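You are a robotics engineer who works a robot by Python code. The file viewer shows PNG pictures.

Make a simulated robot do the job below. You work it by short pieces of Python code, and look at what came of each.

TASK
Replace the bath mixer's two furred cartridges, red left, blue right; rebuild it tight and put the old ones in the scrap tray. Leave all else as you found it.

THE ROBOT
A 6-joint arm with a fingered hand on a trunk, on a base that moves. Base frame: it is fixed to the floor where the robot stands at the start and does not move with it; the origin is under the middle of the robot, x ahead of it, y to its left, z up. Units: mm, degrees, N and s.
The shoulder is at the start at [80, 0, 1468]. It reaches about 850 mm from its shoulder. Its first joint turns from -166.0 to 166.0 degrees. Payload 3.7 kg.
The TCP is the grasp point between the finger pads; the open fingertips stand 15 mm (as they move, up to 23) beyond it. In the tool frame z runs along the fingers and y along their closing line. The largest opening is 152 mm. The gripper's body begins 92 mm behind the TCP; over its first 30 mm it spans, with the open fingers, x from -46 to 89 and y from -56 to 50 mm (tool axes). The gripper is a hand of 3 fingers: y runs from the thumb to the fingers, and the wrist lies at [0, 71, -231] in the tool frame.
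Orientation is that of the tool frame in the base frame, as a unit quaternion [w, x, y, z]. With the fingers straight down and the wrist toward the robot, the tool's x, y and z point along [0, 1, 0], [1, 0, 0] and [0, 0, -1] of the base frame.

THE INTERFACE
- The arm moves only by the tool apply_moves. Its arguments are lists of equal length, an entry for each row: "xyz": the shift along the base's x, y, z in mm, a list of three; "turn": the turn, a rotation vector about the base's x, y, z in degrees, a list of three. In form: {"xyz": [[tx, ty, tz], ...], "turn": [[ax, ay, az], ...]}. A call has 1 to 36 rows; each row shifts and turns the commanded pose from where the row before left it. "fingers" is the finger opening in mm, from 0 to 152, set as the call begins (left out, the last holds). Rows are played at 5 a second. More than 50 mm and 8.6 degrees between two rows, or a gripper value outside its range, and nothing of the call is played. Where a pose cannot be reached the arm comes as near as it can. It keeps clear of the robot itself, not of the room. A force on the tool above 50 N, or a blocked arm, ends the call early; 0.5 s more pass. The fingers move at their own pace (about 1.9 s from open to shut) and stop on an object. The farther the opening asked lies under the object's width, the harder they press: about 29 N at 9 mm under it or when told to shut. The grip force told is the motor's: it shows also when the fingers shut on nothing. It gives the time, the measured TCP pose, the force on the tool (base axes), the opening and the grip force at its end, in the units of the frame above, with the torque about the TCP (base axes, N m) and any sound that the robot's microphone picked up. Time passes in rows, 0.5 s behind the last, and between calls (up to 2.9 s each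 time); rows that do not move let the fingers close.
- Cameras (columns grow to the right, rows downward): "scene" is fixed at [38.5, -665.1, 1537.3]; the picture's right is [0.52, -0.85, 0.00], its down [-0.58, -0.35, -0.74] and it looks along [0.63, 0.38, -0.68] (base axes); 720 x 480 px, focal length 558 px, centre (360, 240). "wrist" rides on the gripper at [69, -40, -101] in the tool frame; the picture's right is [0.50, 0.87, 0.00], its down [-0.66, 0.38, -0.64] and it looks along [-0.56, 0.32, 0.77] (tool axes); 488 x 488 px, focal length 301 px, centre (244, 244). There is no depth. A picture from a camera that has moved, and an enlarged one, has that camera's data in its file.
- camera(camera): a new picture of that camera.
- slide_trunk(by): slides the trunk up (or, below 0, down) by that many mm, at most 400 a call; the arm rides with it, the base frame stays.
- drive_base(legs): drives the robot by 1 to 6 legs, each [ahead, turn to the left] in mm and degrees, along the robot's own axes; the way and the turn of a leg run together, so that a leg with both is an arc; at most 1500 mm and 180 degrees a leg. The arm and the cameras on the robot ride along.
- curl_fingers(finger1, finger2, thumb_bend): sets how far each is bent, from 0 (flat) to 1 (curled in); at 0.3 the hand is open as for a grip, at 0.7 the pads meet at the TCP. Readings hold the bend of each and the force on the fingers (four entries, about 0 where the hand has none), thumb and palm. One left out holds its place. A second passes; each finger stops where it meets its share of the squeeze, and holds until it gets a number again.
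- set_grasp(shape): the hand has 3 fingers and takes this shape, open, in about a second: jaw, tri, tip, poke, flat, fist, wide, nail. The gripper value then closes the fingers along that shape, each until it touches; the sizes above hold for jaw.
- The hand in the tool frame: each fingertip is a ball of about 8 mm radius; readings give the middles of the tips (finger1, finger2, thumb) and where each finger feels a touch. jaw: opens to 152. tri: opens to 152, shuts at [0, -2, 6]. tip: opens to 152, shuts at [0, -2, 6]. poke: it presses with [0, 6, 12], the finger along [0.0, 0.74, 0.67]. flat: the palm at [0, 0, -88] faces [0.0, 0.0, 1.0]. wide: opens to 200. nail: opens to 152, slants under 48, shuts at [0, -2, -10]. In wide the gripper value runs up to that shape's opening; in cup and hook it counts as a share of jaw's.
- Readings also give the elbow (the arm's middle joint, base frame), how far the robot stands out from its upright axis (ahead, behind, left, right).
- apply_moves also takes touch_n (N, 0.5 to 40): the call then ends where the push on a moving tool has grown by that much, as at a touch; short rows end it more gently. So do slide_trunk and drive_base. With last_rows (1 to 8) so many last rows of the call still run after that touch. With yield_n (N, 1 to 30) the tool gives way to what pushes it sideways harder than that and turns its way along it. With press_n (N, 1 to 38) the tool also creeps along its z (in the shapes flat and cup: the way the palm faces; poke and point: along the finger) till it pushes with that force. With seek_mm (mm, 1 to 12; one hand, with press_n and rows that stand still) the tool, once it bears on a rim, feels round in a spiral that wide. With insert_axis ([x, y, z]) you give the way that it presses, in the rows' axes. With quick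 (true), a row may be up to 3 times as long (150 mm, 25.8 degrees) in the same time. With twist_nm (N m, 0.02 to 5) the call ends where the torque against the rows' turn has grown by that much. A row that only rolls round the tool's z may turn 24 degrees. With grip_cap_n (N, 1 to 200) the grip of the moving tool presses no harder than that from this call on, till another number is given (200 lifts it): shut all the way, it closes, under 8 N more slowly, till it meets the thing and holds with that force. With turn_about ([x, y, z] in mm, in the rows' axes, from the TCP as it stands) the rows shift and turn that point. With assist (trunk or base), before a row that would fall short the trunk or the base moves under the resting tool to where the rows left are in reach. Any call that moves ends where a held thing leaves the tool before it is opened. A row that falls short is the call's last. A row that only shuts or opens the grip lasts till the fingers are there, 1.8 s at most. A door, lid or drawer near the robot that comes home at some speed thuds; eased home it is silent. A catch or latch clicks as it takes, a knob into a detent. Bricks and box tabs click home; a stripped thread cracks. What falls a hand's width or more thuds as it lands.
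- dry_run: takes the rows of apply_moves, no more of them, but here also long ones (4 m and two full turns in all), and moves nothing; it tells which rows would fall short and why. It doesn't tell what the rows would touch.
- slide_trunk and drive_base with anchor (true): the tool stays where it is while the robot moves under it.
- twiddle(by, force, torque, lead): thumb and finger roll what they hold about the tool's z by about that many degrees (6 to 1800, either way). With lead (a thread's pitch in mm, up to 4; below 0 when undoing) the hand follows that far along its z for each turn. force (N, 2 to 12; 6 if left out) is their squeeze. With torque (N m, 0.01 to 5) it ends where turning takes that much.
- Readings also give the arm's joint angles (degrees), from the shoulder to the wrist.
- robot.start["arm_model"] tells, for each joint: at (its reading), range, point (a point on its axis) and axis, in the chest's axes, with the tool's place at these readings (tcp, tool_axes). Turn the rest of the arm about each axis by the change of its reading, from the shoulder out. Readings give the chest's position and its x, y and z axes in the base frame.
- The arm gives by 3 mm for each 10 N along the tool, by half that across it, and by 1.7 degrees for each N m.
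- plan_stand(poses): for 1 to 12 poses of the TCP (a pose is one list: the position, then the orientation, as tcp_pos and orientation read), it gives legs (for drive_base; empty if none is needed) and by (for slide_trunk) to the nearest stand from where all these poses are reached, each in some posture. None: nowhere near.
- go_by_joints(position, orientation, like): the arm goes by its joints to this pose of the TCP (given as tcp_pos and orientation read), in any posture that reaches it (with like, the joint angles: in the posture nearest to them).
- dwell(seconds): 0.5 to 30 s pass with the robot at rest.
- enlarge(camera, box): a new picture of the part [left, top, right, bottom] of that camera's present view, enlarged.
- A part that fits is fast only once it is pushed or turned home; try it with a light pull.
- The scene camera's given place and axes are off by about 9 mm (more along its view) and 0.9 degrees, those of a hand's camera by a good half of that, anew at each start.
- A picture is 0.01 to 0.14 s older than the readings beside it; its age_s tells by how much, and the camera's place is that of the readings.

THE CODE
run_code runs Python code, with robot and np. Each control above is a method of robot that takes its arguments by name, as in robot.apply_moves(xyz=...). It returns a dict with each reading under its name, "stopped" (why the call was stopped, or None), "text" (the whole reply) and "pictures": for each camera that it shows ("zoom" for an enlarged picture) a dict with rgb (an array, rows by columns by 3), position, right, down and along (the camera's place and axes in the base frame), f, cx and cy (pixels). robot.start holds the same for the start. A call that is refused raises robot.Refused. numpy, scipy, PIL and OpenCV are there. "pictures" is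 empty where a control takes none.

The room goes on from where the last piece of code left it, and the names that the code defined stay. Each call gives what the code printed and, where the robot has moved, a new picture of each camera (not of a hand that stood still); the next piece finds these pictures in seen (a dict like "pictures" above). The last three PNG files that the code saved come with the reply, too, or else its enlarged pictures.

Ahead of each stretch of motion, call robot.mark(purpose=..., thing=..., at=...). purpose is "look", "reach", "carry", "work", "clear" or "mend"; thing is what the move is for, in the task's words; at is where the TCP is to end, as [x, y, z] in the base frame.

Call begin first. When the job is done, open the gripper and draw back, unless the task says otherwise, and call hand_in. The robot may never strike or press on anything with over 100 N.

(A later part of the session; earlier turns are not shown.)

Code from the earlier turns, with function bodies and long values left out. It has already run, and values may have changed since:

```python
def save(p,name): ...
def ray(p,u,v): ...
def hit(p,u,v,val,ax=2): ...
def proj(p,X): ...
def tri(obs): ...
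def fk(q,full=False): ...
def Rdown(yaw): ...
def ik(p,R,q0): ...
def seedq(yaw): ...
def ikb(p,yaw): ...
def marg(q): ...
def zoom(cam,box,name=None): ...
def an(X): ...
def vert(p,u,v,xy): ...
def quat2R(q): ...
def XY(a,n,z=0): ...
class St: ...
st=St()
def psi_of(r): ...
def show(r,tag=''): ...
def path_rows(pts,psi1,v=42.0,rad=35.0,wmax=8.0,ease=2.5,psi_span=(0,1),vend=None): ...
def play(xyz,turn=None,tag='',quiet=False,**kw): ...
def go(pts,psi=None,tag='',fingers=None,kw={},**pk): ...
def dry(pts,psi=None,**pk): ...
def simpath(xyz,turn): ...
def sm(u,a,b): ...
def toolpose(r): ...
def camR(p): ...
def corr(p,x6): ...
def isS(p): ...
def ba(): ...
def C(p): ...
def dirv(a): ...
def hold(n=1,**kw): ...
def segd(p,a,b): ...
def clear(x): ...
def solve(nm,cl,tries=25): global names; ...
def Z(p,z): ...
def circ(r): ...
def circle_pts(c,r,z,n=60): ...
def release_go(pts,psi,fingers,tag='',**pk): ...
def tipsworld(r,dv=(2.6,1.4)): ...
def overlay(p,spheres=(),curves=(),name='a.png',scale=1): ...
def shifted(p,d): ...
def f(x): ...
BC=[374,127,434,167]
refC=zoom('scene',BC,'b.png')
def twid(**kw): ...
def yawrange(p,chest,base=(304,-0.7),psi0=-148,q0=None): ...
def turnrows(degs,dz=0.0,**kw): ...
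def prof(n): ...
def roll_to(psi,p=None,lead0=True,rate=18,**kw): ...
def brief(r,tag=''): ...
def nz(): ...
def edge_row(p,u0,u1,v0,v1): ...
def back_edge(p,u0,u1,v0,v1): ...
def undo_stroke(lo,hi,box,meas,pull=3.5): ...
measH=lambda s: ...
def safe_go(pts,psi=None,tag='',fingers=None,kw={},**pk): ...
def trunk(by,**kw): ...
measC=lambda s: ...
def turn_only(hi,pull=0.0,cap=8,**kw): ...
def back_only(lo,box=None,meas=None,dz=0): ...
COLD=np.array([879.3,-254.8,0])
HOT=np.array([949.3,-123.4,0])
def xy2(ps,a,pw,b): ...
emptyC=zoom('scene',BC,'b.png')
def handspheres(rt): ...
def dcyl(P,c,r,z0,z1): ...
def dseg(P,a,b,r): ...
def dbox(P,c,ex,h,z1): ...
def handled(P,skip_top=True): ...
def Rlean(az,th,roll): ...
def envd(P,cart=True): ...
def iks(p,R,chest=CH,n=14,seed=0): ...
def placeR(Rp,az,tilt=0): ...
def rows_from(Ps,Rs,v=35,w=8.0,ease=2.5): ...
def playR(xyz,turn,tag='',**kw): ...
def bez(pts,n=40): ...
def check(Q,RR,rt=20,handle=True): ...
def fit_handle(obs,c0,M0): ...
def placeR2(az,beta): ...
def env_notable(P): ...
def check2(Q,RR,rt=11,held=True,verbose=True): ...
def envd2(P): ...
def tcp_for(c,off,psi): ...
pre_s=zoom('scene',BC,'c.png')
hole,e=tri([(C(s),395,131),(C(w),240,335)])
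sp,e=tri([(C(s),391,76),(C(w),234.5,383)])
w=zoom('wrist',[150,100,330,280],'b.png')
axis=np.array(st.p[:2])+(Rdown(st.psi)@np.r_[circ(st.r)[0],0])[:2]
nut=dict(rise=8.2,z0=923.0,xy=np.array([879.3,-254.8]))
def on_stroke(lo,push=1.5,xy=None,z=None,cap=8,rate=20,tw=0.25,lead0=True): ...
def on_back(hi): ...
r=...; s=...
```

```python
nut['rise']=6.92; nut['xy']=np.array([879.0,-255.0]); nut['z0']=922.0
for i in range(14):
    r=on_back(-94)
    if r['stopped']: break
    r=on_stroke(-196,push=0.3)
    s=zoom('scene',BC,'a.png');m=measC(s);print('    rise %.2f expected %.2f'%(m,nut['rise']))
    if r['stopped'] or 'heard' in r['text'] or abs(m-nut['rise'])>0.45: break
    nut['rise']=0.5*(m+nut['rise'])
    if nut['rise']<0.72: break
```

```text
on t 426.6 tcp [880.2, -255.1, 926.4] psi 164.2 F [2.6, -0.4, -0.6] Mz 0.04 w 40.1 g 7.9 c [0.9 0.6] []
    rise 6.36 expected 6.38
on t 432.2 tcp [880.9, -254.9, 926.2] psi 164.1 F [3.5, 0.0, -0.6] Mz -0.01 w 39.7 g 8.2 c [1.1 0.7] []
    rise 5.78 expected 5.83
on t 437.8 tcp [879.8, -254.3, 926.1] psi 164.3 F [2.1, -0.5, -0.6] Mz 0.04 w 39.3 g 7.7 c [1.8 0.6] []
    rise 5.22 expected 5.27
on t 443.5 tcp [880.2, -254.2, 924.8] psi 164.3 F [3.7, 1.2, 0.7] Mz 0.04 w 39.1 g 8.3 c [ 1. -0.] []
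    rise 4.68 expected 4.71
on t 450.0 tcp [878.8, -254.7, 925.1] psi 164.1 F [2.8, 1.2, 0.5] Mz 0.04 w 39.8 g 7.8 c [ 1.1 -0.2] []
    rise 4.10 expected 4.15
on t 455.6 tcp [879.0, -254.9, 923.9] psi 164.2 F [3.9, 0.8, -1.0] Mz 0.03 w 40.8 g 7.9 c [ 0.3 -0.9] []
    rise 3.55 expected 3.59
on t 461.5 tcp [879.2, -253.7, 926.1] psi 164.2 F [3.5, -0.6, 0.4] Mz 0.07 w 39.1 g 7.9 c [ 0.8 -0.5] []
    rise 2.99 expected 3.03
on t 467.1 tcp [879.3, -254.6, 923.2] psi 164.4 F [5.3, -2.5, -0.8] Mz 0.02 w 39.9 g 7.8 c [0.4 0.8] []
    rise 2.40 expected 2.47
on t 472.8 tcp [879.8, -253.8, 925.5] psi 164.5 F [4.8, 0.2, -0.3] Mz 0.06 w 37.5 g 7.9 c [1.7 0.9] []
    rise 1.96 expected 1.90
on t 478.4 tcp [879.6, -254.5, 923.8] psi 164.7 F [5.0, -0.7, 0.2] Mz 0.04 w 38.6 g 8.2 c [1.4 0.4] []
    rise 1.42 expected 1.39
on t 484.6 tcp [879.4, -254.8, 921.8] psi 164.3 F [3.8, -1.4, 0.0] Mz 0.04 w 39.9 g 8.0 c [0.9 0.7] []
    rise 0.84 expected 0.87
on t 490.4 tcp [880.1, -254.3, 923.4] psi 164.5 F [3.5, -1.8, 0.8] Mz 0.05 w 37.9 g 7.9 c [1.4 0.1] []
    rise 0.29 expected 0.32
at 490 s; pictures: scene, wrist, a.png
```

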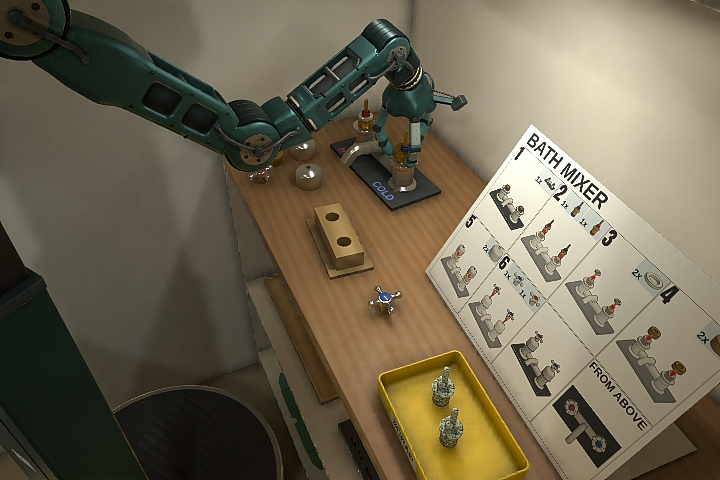

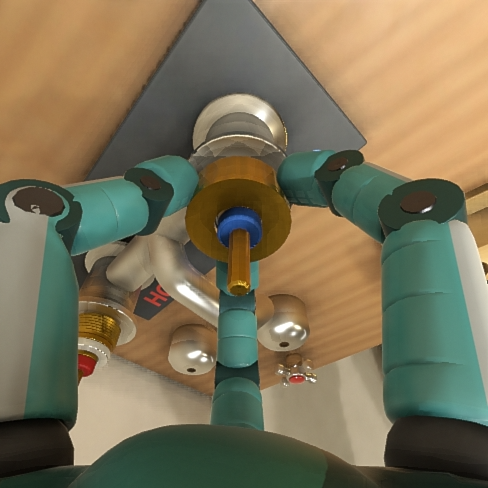

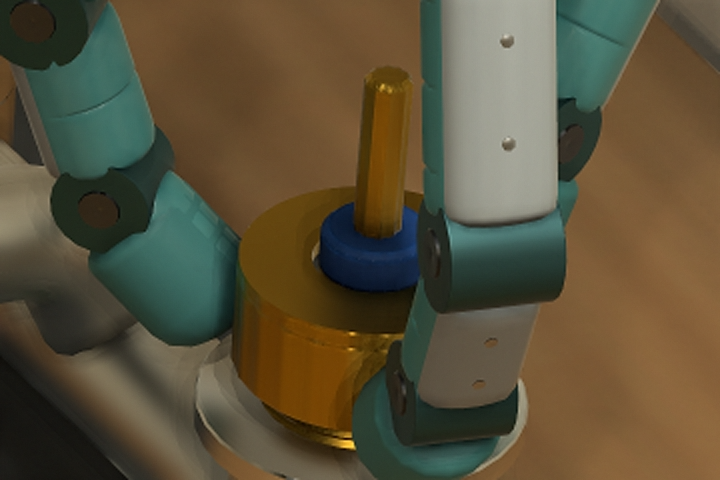

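```python
r=on_back(-100)
degs=[0,-6,-10,-8,-5]+[-2.5]*26
t=np.zeros((len(degs),3));t[:,2]=degs;x=np.zeros_like(t);x[1:,2]=-0.4/len(degs)
r=play(x,t,'tighten',fingers=0,grip_cap_n=10,twist_nm=0.2)
s=zoom('scene',BC,'a.png');print(measC(s))
```

```text
tighten t 502.2 stop None | tcp [880.4, -253.9, 924.2] cmd [ 879.   -255.    921.92] psi 166.8 tilt [0.22 0.46] | F [3.1, -1.8, -0.1] M [-0.06, 0.01, 0.18] | w 38.2 g 10.2
     finger forces: [9.4, 7.2, 0.0, 0.0, 10.1, 0.1]
     fingertips: [[25.3, 14.6, 5.5], [-23.2, 12.5, 6.1], [-0.4, -25.8, 6.3]]
     touch: [[19.8, 11.4, 5.5], [-17.7, 10.3, 5.8], [-0.1, -20.8, 5.6]]
     joints allow a turn about the tool's z of: [0.0, -100.0]
-0.1360015459006372
at 502 s; pictures: scene, wrist, a.png
```

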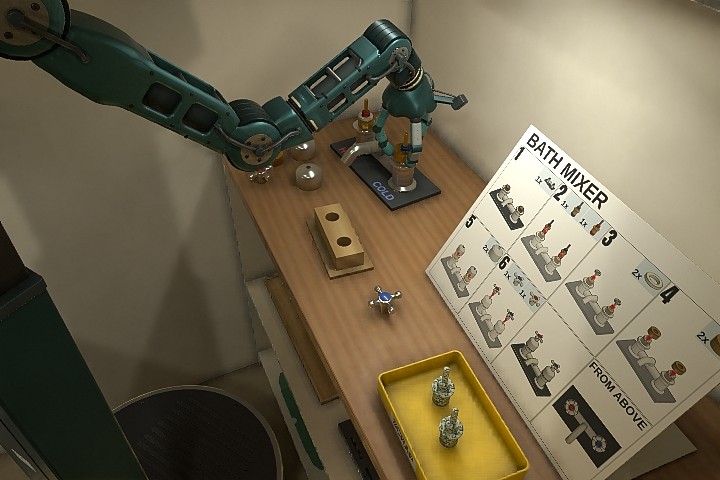

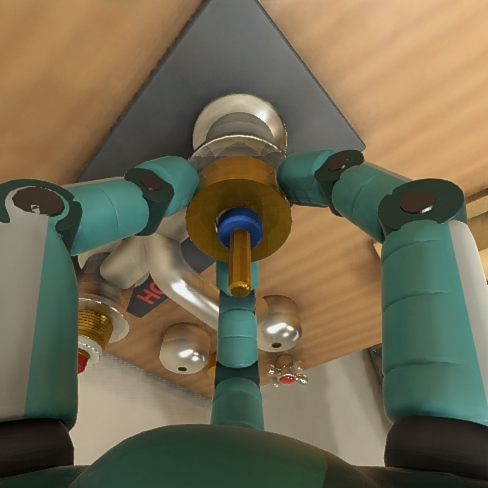

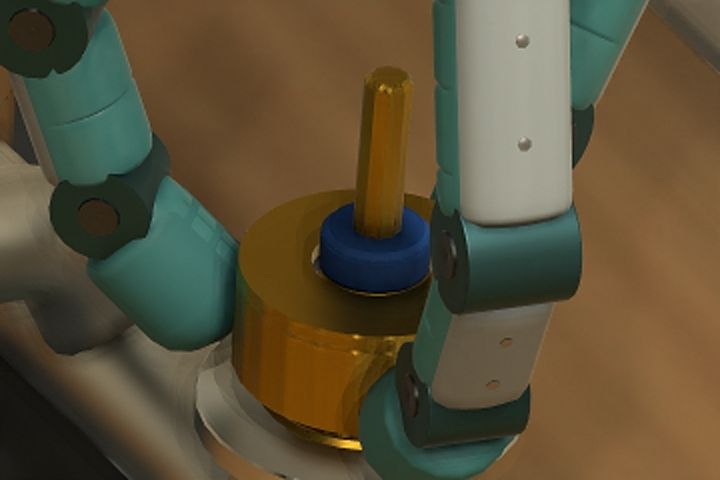

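```python
r=turnrows([0,0,-1,-1,-1,-1,-1,0,0],fingers=0,grip_cap_n=20,twist_nm=0.17,tag='nip up')
s=zoom('scene',BC,'a.png');print(measC(s))
```

```text
nip up t 504.5 stop None | tcp [880.5, -254.0, 923.8] cmd [ 879.   -255.    921.92] psi 162.2 tilt [0.37 0.27] | F [2.8, -1.8, 0.4] M [-0.07, -0.02, 0.27] | w 37.9 g 20.4
     mean force: [3.3, -1.77, -0.27]
     finger forces: [18.5, 16.4, 0.0, 0.0, 19.9, 0.1]
     fingertips: [[24.1, 14.5, 5.7], [-21.2, 13.4, 4.7], [-0.4, -25.8, 6.3]]
     touch: [[19.8, 10.6, 6.7], [-17.8, 9.8, 4.7], [0.2, -21.5, 5.0]]
     joints allow a turn about the tool's z of: [0.0, -100.0]
-0.16637654740567584
at 505 s; pictures: scene, wrist, a.png
```

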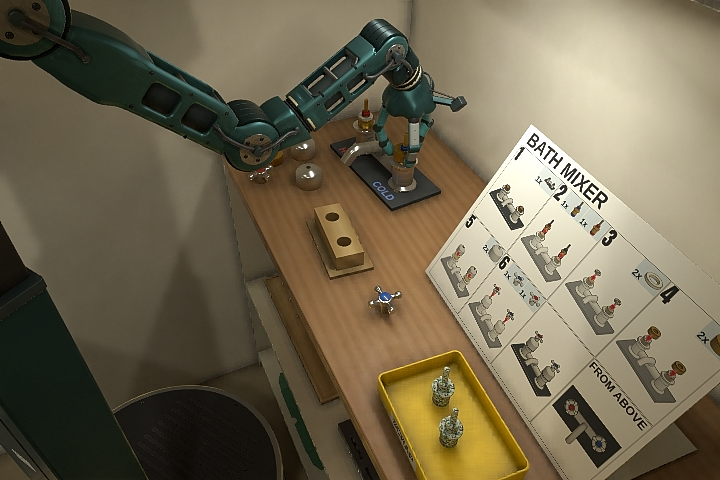

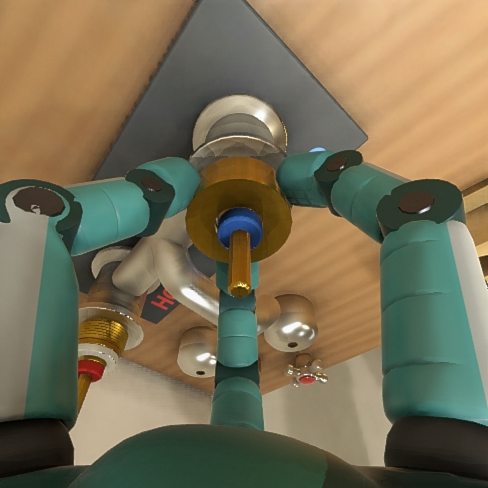

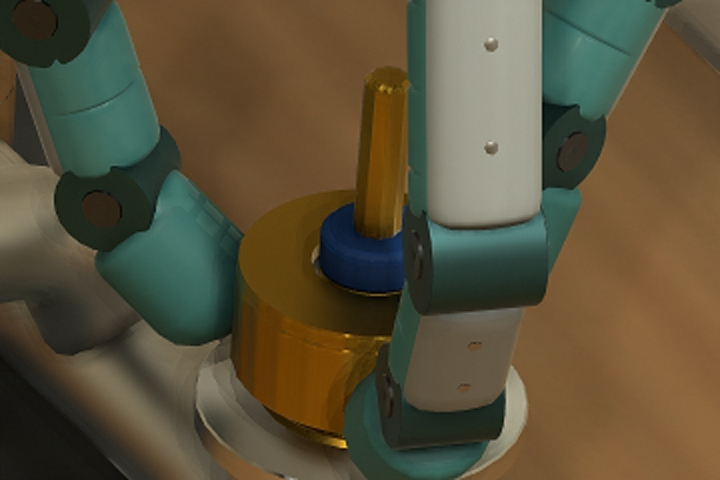

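```python
import inspect
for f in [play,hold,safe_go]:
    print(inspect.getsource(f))
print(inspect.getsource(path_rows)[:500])
s=robot.camera(camera='scene')['pictures']['scene'];save(s,'s.png')
w=robot.camera(camera='wrist')['pictures']['wrist'];save(w,'w.png')
zoom('scene',[200,40,500,240],'z.png')
```

```text
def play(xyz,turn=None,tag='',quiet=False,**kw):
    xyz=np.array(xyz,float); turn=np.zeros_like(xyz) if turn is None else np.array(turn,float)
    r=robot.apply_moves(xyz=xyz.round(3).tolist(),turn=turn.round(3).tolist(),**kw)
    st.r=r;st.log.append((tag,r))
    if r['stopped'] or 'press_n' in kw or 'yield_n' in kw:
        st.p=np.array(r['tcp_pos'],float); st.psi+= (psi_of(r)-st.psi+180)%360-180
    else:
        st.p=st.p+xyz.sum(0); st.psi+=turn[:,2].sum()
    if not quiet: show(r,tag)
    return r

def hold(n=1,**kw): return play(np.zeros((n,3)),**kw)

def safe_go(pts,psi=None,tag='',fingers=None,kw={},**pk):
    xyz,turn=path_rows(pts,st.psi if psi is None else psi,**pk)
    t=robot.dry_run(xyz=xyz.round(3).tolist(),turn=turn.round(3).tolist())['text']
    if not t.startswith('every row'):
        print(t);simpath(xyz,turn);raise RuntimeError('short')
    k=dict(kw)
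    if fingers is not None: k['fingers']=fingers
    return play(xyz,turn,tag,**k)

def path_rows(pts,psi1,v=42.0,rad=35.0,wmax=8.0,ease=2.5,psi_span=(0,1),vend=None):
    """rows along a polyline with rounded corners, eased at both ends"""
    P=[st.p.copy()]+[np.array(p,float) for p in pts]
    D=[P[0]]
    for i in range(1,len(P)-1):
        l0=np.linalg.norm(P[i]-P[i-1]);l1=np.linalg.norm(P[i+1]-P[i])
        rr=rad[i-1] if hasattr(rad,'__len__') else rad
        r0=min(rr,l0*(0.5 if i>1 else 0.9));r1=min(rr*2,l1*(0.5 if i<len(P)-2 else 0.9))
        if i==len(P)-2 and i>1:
at 505 s; pictures: s.png, w.png, z.png
```

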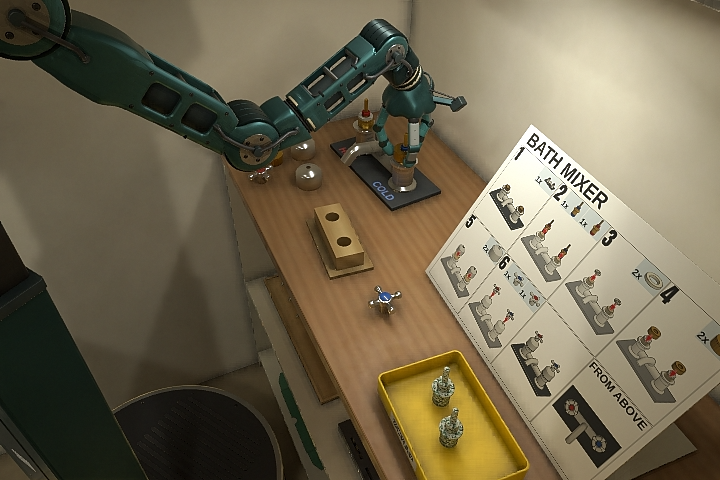

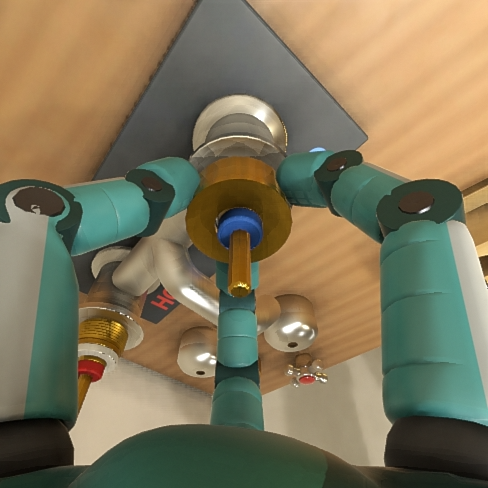

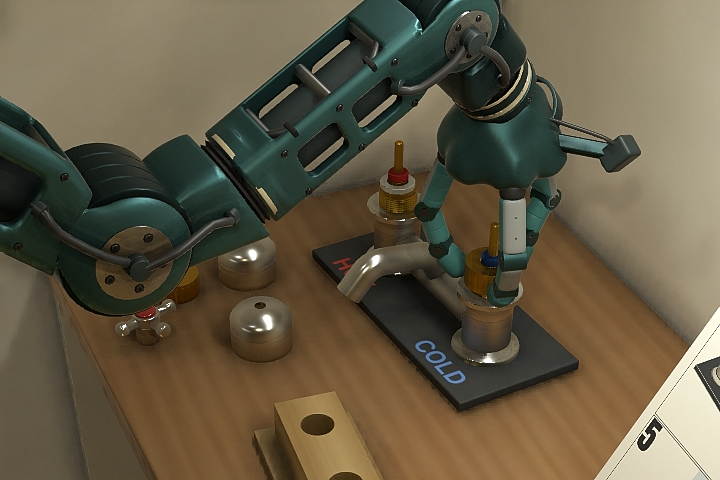

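```python
for i,(tag,r) in list(enumerate(st.log))[-62:]:
    try:
        print(i,tag,r['t'],r['tcp_pos'],'psi %.0f'%psi_of(r),'F',r['wrist_force'],'Mz',r['moment'][2],'w',r['gripper_width'],'g',r['grip_force'],'ch',r['chest position'][2],r['stopped'])
    except Exception as e: print(i,tag,e)
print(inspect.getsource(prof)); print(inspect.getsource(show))
```

```text
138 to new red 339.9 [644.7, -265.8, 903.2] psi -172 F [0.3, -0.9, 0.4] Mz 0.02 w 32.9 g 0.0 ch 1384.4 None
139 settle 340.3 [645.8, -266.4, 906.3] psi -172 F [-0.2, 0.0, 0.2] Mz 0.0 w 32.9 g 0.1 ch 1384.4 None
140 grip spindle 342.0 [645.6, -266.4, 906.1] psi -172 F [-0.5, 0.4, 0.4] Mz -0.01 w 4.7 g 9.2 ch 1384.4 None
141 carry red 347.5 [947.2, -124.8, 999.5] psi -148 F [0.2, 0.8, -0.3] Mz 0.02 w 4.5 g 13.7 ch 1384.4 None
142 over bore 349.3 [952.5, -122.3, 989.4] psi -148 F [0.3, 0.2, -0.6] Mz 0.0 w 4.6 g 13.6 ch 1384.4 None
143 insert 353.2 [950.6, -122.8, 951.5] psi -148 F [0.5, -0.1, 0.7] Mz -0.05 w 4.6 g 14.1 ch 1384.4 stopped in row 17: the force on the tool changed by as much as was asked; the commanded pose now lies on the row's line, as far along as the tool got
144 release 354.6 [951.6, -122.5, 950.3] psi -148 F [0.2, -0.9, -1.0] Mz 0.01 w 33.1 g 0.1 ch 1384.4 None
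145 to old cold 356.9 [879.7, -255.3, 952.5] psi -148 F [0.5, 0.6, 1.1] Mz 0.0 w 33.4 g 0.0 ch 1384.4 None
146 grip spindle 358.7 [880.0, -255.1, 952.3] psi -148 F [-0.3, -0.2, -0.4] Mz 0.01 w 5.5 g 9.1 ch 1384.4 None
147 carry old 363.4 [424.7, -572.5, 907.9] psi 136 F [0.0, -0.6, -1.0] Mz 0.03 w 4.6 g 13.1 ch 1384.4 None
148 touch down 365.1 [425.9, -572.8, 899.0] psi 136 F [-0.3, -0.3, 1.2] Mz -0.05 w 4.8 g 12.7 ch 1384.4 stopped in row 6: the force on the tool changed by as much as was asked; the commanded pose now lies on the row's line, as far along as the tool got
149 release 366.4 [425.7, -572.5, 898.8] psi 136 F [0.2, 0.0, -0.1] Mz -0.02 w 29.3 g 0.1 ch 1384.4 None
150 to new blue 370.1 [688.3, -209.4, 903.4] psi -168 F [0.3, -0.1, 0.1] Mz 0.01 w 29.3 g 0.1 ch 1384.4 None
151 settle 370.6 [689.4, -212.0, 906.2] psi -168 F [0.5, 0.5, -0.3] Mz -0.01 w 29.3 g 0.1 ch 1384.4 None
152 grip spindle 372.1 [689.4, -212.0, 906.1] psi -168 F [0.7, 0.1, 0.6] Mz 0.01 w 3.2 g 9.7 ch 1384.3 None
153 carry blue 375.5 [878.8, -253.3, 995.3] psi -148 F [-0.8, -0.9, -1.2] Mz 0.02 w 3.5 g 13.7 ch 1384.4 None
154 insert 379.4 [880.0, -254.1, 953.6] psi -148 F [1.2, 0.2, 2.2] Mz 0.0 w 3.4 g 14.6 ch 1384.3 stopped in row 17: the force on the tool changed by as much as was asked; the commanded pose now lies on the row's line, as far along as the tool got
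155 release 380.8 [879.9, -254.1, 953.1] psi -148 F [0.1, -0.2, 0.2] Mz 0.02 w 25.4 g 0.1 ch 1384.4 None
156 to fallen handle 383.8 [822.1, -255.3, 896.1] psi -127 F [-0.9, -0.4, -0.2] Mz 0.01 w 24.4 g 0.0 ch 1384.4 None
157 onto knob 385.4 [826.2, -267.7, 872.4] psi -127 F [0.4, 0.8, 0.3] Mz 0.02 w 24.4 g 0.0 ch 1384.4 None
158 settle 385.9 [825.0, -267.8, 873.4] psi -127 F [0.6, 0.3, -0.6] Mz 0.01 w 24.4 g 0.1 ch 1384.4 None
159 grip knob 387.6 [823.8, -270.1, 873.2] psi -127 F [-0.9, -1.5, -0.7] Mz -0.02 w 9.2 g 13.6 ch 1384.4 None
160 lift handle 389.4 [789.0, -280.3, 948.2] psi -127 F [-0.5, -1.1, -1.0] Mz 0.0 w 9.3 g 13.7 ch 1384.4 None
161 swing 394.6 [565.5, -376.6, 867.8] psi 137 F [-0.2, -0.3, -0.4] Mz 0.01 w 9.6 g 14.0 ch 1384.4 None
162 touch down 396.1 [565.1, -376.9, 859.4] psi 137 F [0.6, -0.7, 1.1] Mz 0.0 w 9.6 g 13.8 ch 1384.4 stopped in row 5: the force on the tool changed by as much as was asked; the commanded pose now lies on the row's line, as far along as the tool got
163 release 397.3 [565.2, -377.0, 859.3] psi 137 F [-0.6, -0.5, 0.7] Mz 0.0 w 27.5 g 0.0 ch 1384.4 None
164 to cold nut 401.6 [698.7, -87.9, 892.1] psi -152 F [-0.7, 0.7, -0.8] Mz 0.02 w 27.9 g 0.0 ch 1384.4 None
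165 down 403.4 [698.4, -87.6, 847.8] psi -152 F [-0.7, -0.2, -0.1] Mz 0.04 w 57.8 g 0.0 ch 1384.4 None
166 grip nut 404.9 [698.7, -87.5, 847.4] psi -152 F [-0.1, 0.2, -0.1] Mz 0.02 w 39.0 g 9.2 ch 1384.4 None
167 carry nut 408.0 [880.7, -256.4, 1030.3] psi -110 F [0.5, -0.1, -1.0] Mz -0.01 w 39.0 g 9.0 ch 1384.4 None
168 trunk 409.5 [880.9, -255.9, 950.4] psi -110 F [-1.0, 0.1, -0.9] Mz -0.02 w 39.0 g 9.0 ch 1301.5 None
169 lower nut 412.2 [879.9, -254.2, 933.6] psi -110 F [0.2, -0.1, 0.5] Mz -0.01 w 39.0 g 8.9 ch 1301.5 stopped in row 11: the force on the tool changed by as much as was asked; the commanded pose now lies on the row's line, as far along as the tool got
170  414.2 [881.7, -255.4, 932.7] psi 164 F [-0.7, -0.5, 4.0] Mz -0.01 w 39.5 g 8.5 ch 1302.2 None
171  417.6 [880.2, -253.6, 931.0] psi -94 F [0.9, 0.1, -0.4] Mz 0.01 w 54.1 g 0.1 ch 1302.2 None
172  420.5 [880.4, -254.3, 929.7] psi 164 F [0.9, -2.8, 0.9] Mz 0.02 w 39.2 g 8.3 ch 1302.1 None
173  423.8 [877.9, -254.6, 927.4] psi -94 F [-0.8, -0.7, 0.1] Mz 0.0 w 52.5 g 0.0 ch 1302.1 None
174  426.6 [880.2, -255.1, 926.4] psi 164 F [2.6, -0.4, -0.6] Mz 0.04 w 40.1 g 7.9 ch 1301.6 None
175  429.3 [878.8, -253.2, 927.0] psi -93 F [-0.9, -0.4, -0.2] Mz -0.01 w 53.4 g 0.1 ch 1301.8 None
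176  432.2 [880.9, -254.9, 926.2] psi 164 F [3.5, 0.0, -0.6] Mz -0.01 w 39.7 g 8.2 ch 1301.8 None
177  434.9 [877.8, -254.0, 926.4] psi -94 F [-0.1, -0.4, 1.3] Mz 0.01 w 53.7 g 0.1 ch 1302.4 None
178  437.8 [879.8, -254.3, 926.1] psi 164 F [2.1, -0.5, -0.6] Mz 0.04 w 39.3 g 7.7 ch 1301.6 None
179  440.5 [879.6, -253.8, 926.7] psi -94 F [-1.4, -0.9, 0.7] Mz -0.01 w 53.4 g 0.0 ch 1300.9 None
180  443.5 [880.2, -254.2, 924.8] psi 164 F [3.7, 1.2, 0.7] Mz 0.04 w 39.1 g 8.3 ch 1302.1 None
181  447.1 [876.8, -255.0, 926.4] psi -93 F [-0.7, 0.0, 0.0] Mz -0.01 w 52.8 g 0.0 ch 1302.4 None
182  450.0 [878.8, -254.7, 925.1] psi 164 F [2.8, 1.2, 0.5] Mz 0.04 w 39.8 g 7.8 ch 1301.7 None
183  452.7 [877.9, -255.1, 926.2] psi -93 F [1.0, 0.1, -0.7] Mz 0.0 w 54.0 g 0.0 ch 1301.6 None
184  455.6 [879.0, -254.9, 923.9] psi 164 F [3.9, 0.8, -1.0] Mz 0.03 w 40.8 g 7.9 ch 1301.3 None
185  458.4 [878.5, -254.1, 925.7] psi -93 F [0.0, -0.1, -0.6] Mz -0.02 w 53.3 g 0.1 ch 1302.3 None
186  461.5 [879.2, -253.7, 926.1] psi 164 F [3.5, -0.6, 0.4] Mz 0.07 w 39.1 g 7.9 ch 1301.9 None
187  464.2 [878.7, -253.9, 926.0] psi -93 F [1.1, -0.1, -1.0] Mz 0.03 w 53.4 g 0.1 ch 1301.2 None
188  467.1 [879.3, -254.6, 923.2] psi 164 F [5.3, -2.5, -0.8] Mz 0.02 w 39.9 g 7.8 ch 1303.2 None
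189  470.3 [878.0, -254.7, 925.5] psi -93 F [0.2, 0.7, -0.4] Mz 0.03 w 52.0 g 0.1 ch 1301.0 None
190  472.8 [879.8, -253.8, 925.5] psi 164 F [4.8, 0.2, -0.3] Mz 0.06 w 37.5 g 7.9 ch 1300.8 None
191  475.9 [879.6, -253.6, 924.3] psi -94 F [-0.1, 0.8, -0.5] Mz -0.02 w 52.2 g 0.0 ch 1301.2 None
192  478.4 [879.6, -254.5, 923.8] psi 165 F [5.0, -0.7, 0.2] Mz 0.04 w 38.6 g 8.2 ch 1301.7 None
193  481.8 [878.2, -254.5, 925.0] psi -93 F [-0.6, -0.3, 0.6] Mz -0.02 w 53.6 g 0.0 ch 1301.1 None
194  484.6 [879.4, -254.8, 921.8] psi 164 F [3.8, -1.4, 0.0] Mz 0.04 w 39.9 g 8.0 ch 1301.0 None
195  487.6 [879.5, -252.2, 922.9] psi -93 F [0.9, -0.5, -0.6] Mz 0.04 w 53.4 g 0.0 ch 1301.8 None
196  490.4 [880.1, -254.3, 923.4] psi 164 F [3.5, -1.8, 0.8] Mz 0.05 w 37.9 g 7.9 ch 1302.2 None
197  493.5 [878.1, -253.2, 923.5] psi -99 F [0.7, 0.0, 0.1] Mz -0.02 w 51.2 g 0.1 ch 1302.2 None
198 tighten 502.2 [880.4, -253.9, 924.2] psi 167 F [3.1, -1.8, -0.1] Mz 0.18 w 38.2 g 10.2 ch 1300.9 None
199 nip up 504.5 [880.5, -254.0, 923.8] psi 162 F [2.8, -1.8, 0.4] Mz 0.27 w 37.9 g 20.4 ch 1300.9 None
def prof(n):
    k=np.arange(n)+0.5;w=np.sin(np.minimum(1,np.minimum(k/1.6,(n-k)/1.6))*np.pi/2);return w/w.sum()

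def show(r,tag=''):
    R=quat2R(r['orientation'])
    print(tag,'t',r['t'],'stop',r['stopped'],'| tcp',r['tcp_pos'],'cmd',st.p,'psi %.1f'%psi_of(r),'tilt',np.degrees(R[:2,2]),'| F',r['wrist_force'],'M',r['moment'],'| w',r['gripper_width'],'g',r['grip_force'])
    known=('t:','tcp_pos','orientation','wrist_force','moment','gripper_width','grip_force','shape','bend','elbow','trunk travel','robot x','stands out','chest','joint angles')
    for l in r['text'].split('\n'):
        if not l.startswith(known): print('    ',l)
at 505 s; pictures: none, as the robot has not moved
```

```python
def dry(pts,psi,**pk):
    xyz,turn=path_rows(pts,psi,**pk)
    t=robot.dry_run(xyz=xyz.round(3).tolist(),turn=turn.round(3).tolist())['text'];return len(xyz),t
NH=np.array([812.5,28.0])
print(dry([Z(COLD,990),Z(NH,990),Z(NH,846.5)],-148))
for ps in (-90,-100,-110,-170,-180,-190):
    d=Z(HOT,925)-st.p
    n=6
    xyz=[[0,0,30]]+[(d/n).tolist()]*n+[[0,0,-30]]+[[0,0,0]]*4
    turn=[[0,0,10]]+[[0,0,(-148-st.psi-10)/n]]*n+[[0,0,0]]+[[0,0,(ps+148)/4]]*4
    print(ps,robot.dry_run(xyz=xyz,turn=turn)['text'][:300])
```

```text
(13, 'every row is in reach\nfingertips at the last pose, as now bent (base frame): [[813.0, 1.0, 843.0], [789.0, 40.0, 844.0], [834.0, 43.0, 843.0]]')
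-90 would fall short: row 12 (row 12: the arm is stretched; short by 1.0 mm and 7.0 degrees; the last pose is in reach with the trunk moved by -50.0 mm; with assist the robot looks for a place from which the rows are in reach)
fingertips at the last pose, as now bent (base frame): [[973.0, -136.0, 921.0
-100 every row is in reach
fingertips at the last pose, as now bent (base frame): [[970.0, -140.0, 921.0], [925.0, -132.0, 922.0], [953.0, -97.0, 921.0]]
-110 every row is in reach
fingertips at the last pose, as now bent (base frame): [[966.0, -144.0, 921.0], [923.0, -128.0, 922.0], [957.0, -98.0, 921.0]]
-170 every row is in reach
fingertips at the last pose, as now bent (base frame): [[939.0, -149.0, 921.0], [932.0, -103.0, 922.0], [974.0, -118.0, 921.0]]
-180 every row is in reach
fingertips at the last pose, as now bent (base frame): [[935.0, -147.0, 921.0], [935.0, -101.0, 922.0], [974.0, -122.0, 921.0]]
-190 would fall short: row 12 (row 12: joint 6 at its end (1 is at the shoulder); short by 1.0 mm and 4.0 degrees; no clear posture reaches the last pose from here; it does with the base 100.0 mm ahead and 0.0 to the left and the trunk moved by 150.0; it does with the tool turned by [17.0, -24.0, 0.0] de
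at 505 s; pictures: scene, wrist
```

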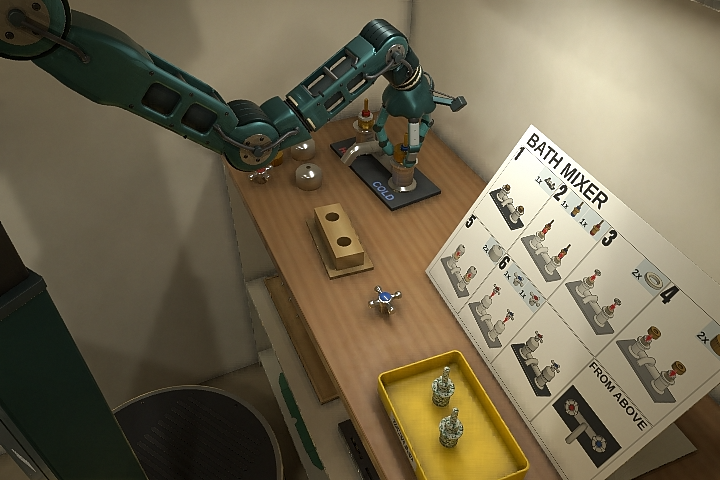

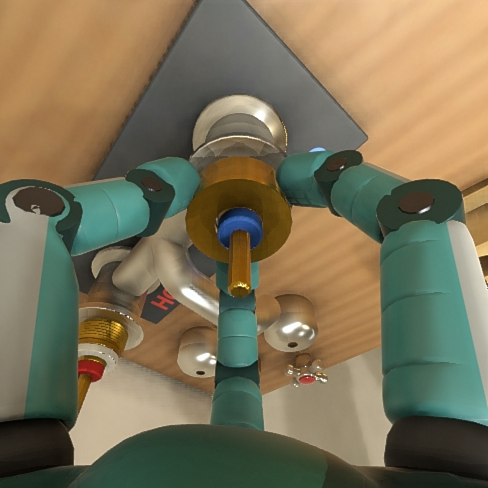

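```python
robot.mark(purpose='clear',thing='cold nut',at=[879,-255,985])
r=hold(4,fingers=57,quiet=True);brief(r,'release')
sC_=zoom('scene',BC);print('cold rise',measC(sC_))
robot.mark(purpose='reach',thing='hot nut',at=[812.5,28,846.5])
r=safe_go([Z(COLD,1000),Z(NH,950),Z(NH,880)],-148,'to hot nut',rad=[30,30],v=40,psi_span=(0.05,0.8))
s=zoom('scene',[230,115,350,195],'z.png')
```

```text
release t 506.3 tcp [877.4, -253.5, 921.9] psi 161.6 F [-1.1, -0.6, -0.2] Mz -0.04 w 56.9 g 0.2 c [ 0.1 -0.3] []
cold rise -0.08801628114496987
to hot nut t 509.9 stop None | tcp [813.2, 28.1, 882.7] cmd [812.5  28.  880. ] psi -147.6 tilt [-0.2   0.11] | F [0.1, -0.5, -0.5] M [-0.01, 0.01, 0.0] | w 56.9 g 0.0
     finger forces: [0.0, 0.0, 0.0, 0.1, 0.0, 0.1]
     fingertips: [[31.6, 18.1, 6.2], [-31.6, 17.6, 6.1], [-0.8, -36.7, 5.8]]
     joints allow a turn about the tool's z of: [20.0, -50.0]
at 510 s; pictures: scene, wrist, z.png
```

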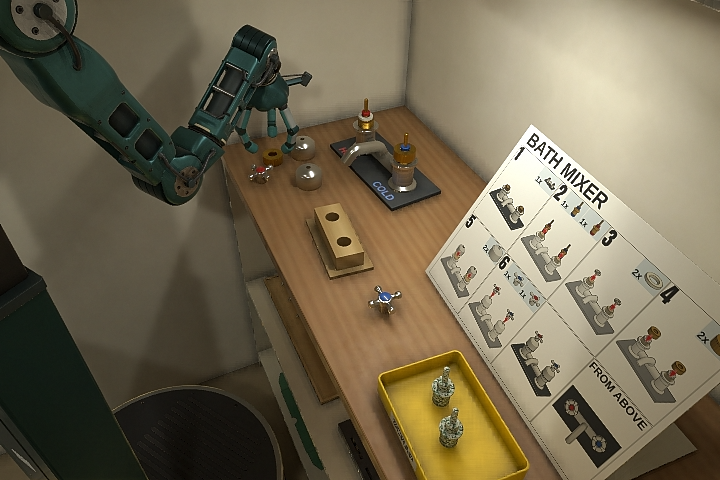

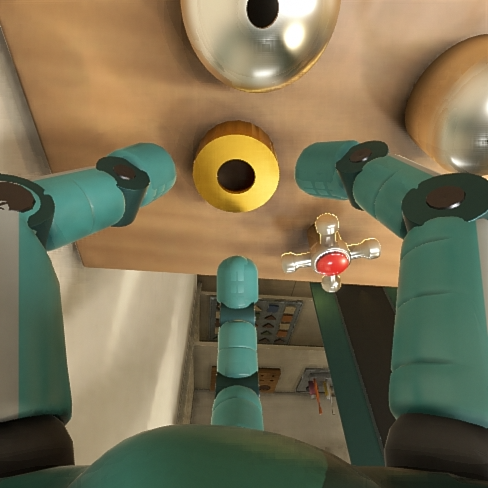

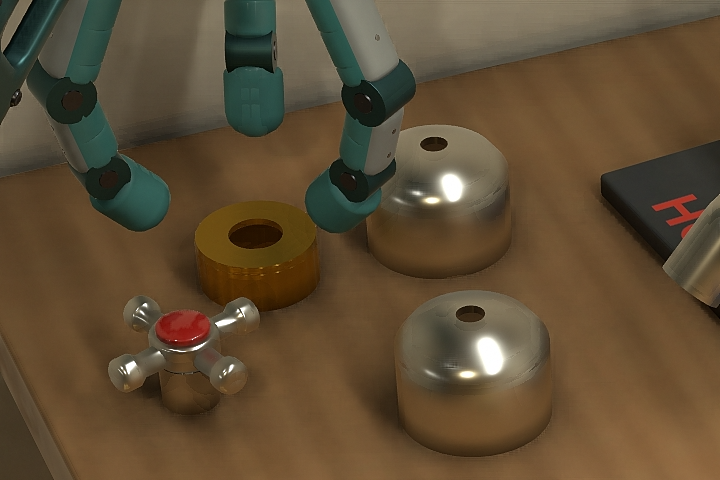

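```python
w=seen['wrist']
X,res=tri([(C(s),256,234),(C(w),235.5,174)]);print(X,res)
print(hit(C(s),256,234,847),hit(C(w),235.5,174,847))
# shrouds & handle too
print('sH',tri([(C(s),433.5,144),(C(w),262,11)]))
print('hH',tri([(C(s),183,325),(C(w),332,262)]))
print('sC',hit(C(s),470,314,872))
```

```text
[814.64  29.82 844.13] [array([1.1, 0.5]), array([-0.4,  0.7])]
[811.46  27.46 847.  ] [816.17  28.68 847.  ]
sH (array([870.09, -10.03, 866.91]), [array([ 0.2, -0. ]), array([-0.1,  0.3])])
hH (array([743.47,   3.28, 856.74]), [array([1.6, 0.8]), array([-0.6,  0.8])])
sC [785.8  -87.51 872.  ]
at 510 s; pictures: none, as the robot has not moved
```

```python
r=safe_go([[813.8,29.3,845.5]],-148,'down',v=14,kw=dict(quiet=True));brief(r)
r=hold(5,fingers=0,grip_cap_n=9,quiet=True);brief(r,'grip');print(r['fingertips'],r['finger forces'])
# stroke range at the hot tap for lower trunk heights (model only)
def rng(p,cz):
    ok=[];q=np.array([28.6,38.7,0,80,7,-79,120.])
    Cc=np.array([304.3,-0.8,cz])
    for ps in range(-70,-200,-2):
        q1,e=ik(np.array(p)-Cc,Rdown(ps),q)
        if e<0.5 and marg(q1)>=1: ok.append(ps);q=q1
    return (max(ok),min(ok)) if ok else None
for cz in (1200,1225,1250,1275,1301): print(cz,rng(Z(HOT,925),cz),rng(Z(HOT,1000),cz),rng(Z(COLD,925),cz))
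```

```text
t 511.1 tcp [813.4, 30.7, 847.5] psi -147.5 F [-0.4, 0.5, -0.3] Mz 0.04 w 56.9 g 0.1 c [ 0.1 -0.3] []
grip t 513.0 tcp [813.7, 31.0, 847.8] psi -147.6 F [0.0, 0.1, -0.3] Mz -0.02 w 40.3 g 8.7 c [ 4.9 -0.1] []
[[27.4, 15.8, 6.3], [-19.8, 12.0, 4.6], [-0.2, -27.1, 5.8]] [7.5, 5.9, 0.0, 0.1, 7.3, 0.1]
Traceback (most recent call last):
  File "code130", line 11, in <module>
    for cz in (1200,1225,1250,1275,1301): print(cz,rng(Z(HOT,925),cz),rng(Z(HOT,1000),cz),rng(Z(COLD,925),cz))
                                                   ~~~^^^^^^^^^^^^^^^
  File "code130", line 8, in rng
    q1,e=ik(np.array(p)-Cc,Rdown(ps),q)
         ~~^^^^^^^^^^^^^^^^^^^^^^^^^^^^
  File "code6", line 26, in ik
    x0=np.clip(np.array(q0)[idx],rng[idx,0]+1e-3,rng[idx,1]-1e-3)
                                 ~~~^^^^^^^
TypeError: 'function' object is not subscriptable
at 513 s; pictures: scene, wrist
```

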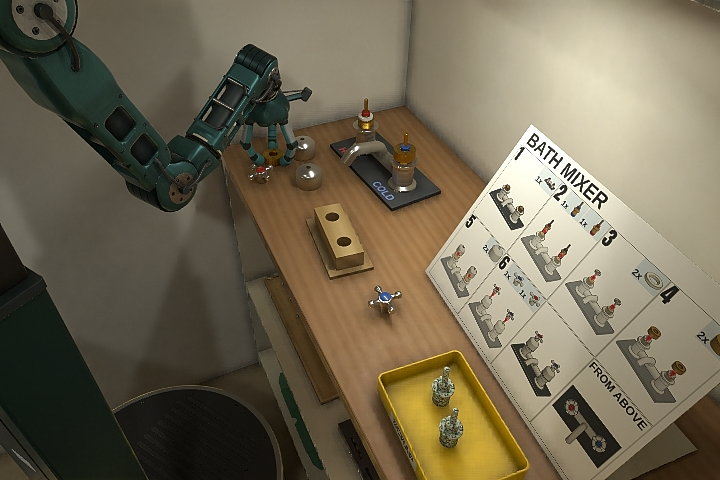

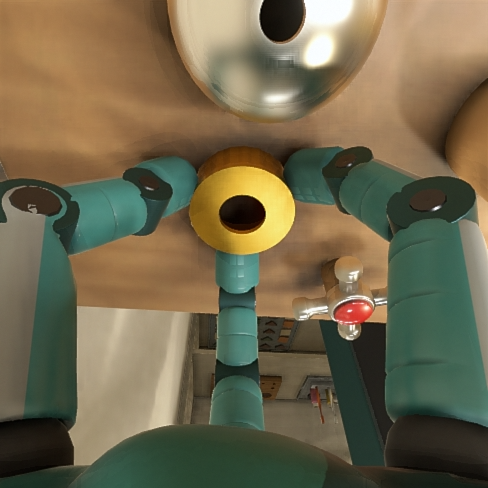

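```python
psirange=rng
am=robot.start['arm_model']
rng=np.array(am['range'],float)
for cz in (1200,1225,1250,1275,1301): print(cz,psirange(Z(HOT,925),cz),psirange(Z(HOT,1000),cz),psirange(Z(COLD,925),cz))
w=zoom('wrist',[175,135,305,265],'w.png')
s=zoom('scene',[245,130,305,170],'z.png')
```

```text
1200 (-82, -84) (-110, -180) (-124, -196)
1225 (-86, -182) (-106, -180) (-80, -80)
1250 (-88, -182) (-82, -82) (-82, -84)
1275 (-92, -182) (-82, -84) (-86, -88)
1301 (-96, -98) (-86, -182) (-92, -94)
at 513 s; pictures: w.png, z.png
```

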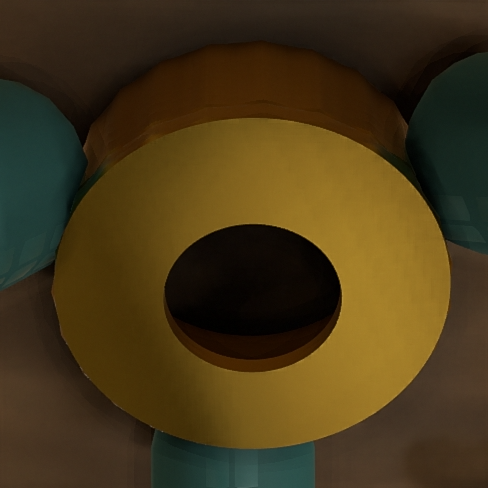

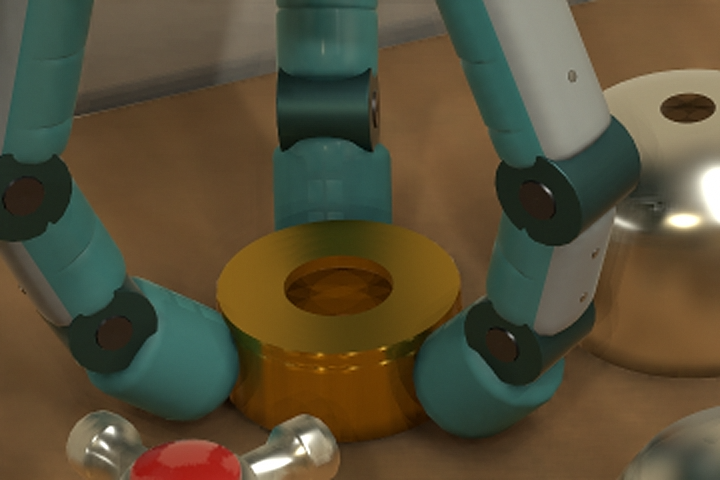

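```python
def tool_of(X,r=None):
    P,R=toolpose(st.r if r is None else r);return R.T@(np.array(X)-P)
for z in (843.5,844.5,845.5,846.5):
    Pp=[hit(C(w),u,v,z) for u,v in [(52,290),(451,280),(252,117),(255,449)]]
    Ph=[hit(C(w),u,v,z) for u,v in [(164,295),(342,295),(253,224),(253,372)]]
    c=np.mean([Pp[2],Pp[3]],0);ch=np.mean([Ph[2],Ph[3]],0)
    print(z,tool_of(c),tool_of(ch),np.linalg.norm(Pp[2]-Pp[3]),np.linalg.norm(Ph[2]-Ph[3]))
print(tri([(C(s),338,287),(C(w),253,297)]))
X,_=tri([(C(s),338,287),(C(w),253,297)]);print(tool_of(X))
```

```text
843.5 [1.39 2.04 4.3 ] [1.38 1.95 4.3 ] 45.761287968570464 20.60859757315865
844.5 [1.99 1.68 3.3 ] [1.99 1.59 3.3 ] 45.33064297363886 20.41465658523145
845.5 [2.6  1.32 2.29] [2.59 1.23 2.29] 44.89999797870704 20.220715597304356
846.5 [3.2  0.96 1.29] [3.2  0.87 1.29] 44.46935298377532 20.02677460937726
(array([814.27,  28.21, 845.19]), [array([1.4, 0.7]), array([-1.4,  2. ])])
[2.67 1.01 2.6 ]
at 513 s; pictures: none, as the robot has not moved
```

```python
offN=np.array([3.2,0.6]);psi0=-94
tH=tcp_for(Z(HOT,998),offN,psi0);print(tH)
pts=[Z(st.p,925),Z(0.45*st.p+0.55*tH,1003),tH]
xyz,turn=path_rows(pts,psi0,v=38,rad=[30,35],psi_span=(0.2,1))
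P_=st.p+np.cumsum(xyz,0);print(np.c_[P_.round(),np.linalg.norm(P_[:,:2]-HOT[:2],axis=1).round()])
robot.mark(purpose='carry',thing='hot nut',at=[float(tH[0]),float(tH[1]),934])
r=safe_go(pts,psi0,'carry nut',v=38,rad=[30,35],psi_span=(0.2,1))
w=zoom('wrist',[160,100,320,260],'w.png');s=zoom('scene',[325,65,415,125],'z.png')
```

```text
[ 946.15 -122.58  998.  ]
[[ 814.   29.  855.  204.]
 [ 814.   29.  881.  204.]
 [ 817.   26.  913.  200.]
 [ 829.   12.  938.  181.]
 [ 845.   -7.  959.  156.]
 [ 863.  -27.  977.  130.]
 [ 881.  -48.  992.  101.]
 [ 902.  -71. 1001.   71.]
 [ 923.  -96. 1000.   39.]
 [ 940. -115.  999.   13.]
 [ 946. -123.  998.    3.]]
carry nut t 515.7 stop None | tcp [946.2, -122.6, 1002.4] cmd [ 946.15 -122.58  998.  ] psi -93.6 tilt [-0.46 -0.1 ] | F [0.3, -0.3, 0.1] M [0.0, 0.01, 0.0] | w 40.0 g 9.2
     finger forces: [8.1, 5.7, 0.0, 0.0, 7.4, 0.0]
     fingertips: [[27.4, 15.8, 6.3], [-19.8, 12.0, 4.6], [-0.2, -27.1, 5.8]]
     touch: [[22.7, 11.5, 7.1], [-15.4, 9.3, 5.4], [2.2, -21.1, 6.1]]
     joints allow a turn about the tool's z of: [90.0, -10.0]
at 516 s; pictures: scene, wrist, w.png, z.png
```

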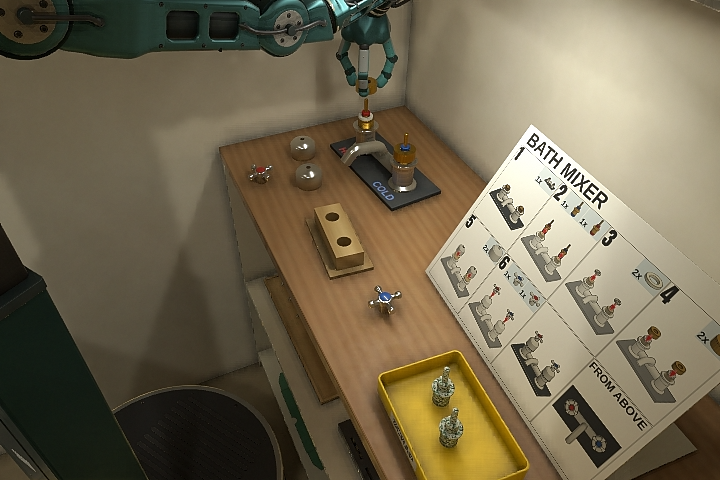

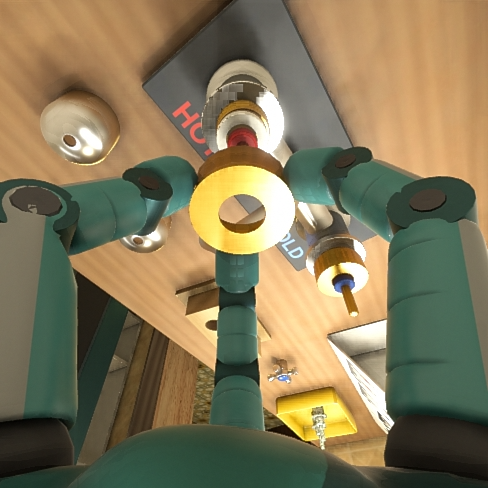

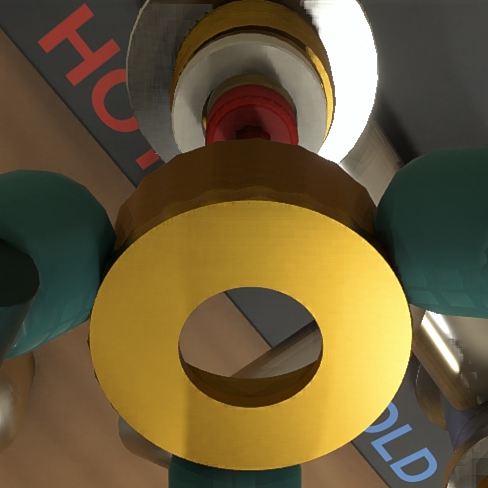

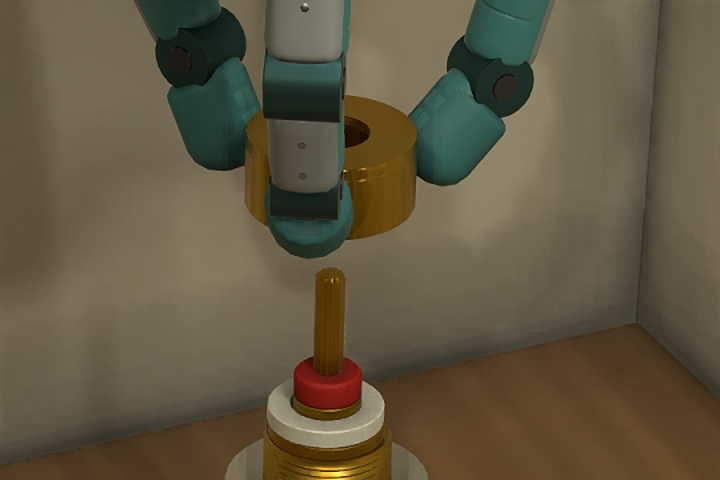

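```python
print(hit(C(w),253,100,921),'washer approx');
r=trunk(-46)
w=zoom('wrist',[160,100,320,260],'w.png');s=zoom('scene',[325,80,415,140],'z.png')
```

```text
[ 954.49 -122.33  921.  ] washer approx
trunk t 516.8 stop None | tcp [946.1, -121.7, 954.6] cmd [ 946.15 -122.58  952.  ] psi -93.2 tilt [-0.35 -0.1 ] | F [-0.3, 0.9, -1.5] M [-0.03, 0.0, 0.04] | w 39.7 g 9.0
     finger forces: [8.2, 5.8, 0.0, 0.0, 7.4, 0.0]
     fingertips: [[27.4, 15.8, 6.3], [-19.8, 12.0, 4.6], [-0.2, -27.1, 5.8]]
     touch: [[23.5, 11.3, 6.1], [-15.2, 10.0, 4.8], [1.9, -20.9, 6.0]]
   chest [302.0, -0.6, 1254.9] [18.9, 67.8, 0.0, 35.9, 41.1, -110.7, 87.0]
at 517 s; pictures: scene, wrist, w.png, z.png
```

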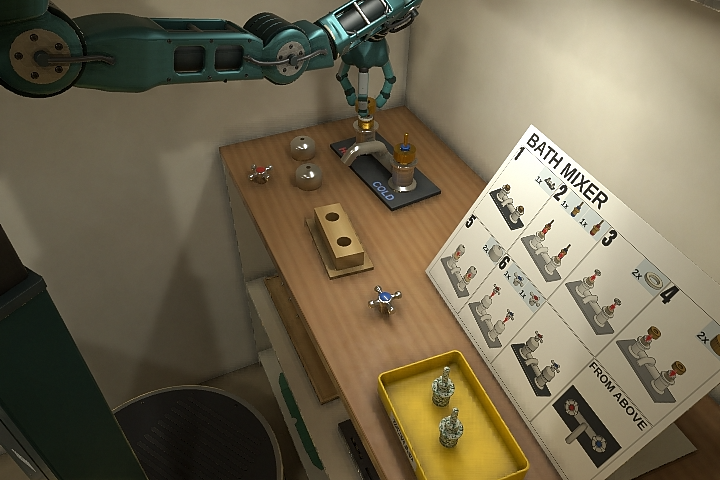

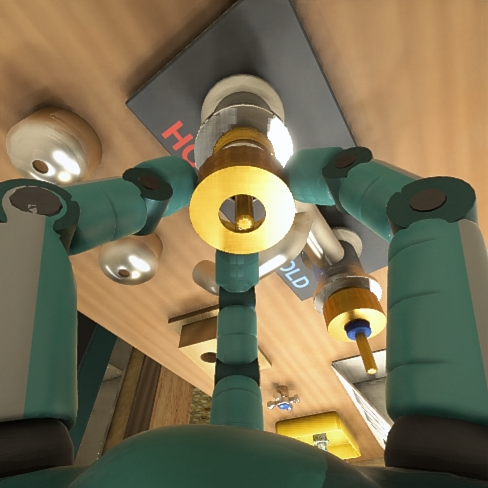

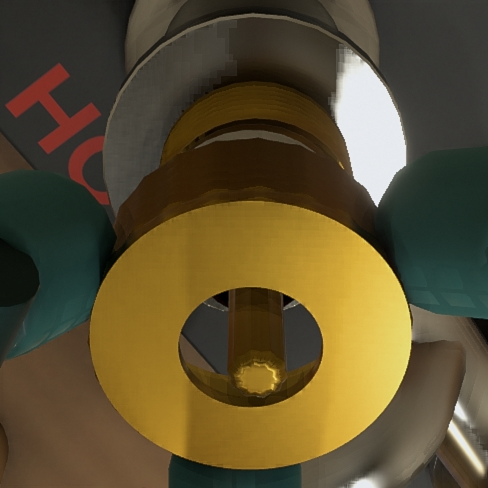

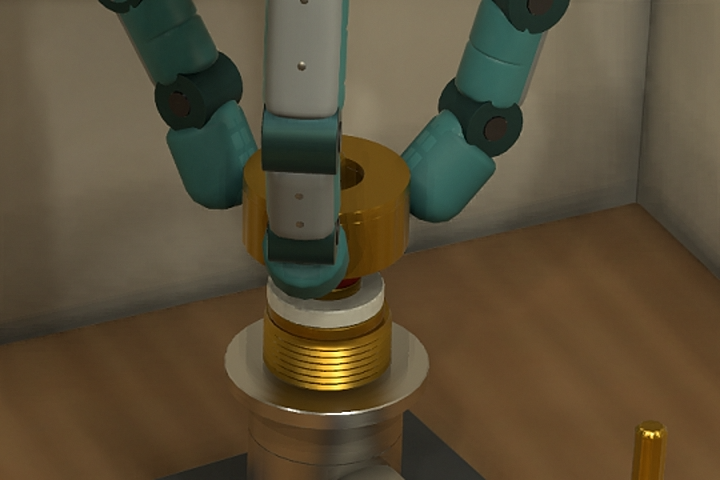

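```python
zt=st.r['tcp_pos'][2]-2.6
cn=hit(C(w),251,346,zt);print('nut',cn)
for z in (958,959,960,961,962): print(z,hit(C(w),258,377,z),hit(C(w),258,377,z)-cn)
# flange ring (radius ~30) top z 896.4 : far edge
print([hit(C(w),u,v,896.4) for u,v in [(103,180),(408,160),(255,14)]])
sp=vert(C(s),650,428,COLD);print('cold spindle top',sp)
```

```text
nut [ 950.6 -123.8  952. ]
958 [ 950.27 -124.96  958.  ] [-0.33 -1.16  6.  ]
959 [ 950.92 -124.61  959.  ] [ 0.33 -0.81  7.  ]
960 [ 951.58 -124.26  960.  ] [ 0.98 -0.46  8.  ]
961 [ 952.24 -123.91  961.  ] [ 1.64 -0.11  9.  ]
962 [ 952.9  -123.56  962.  ] [ 2.3   0.24 10.  ]
[array([ 937.11, -100.54,  896.4 ]), array([ 965.65, -148.59,  896.4 ]), array([ 975.38, -112.41,  896.4 ])]
cold spindle top [ 879.43 -255.06  960.51]
at 517 s; pictures: none, as the robot has not moved
```

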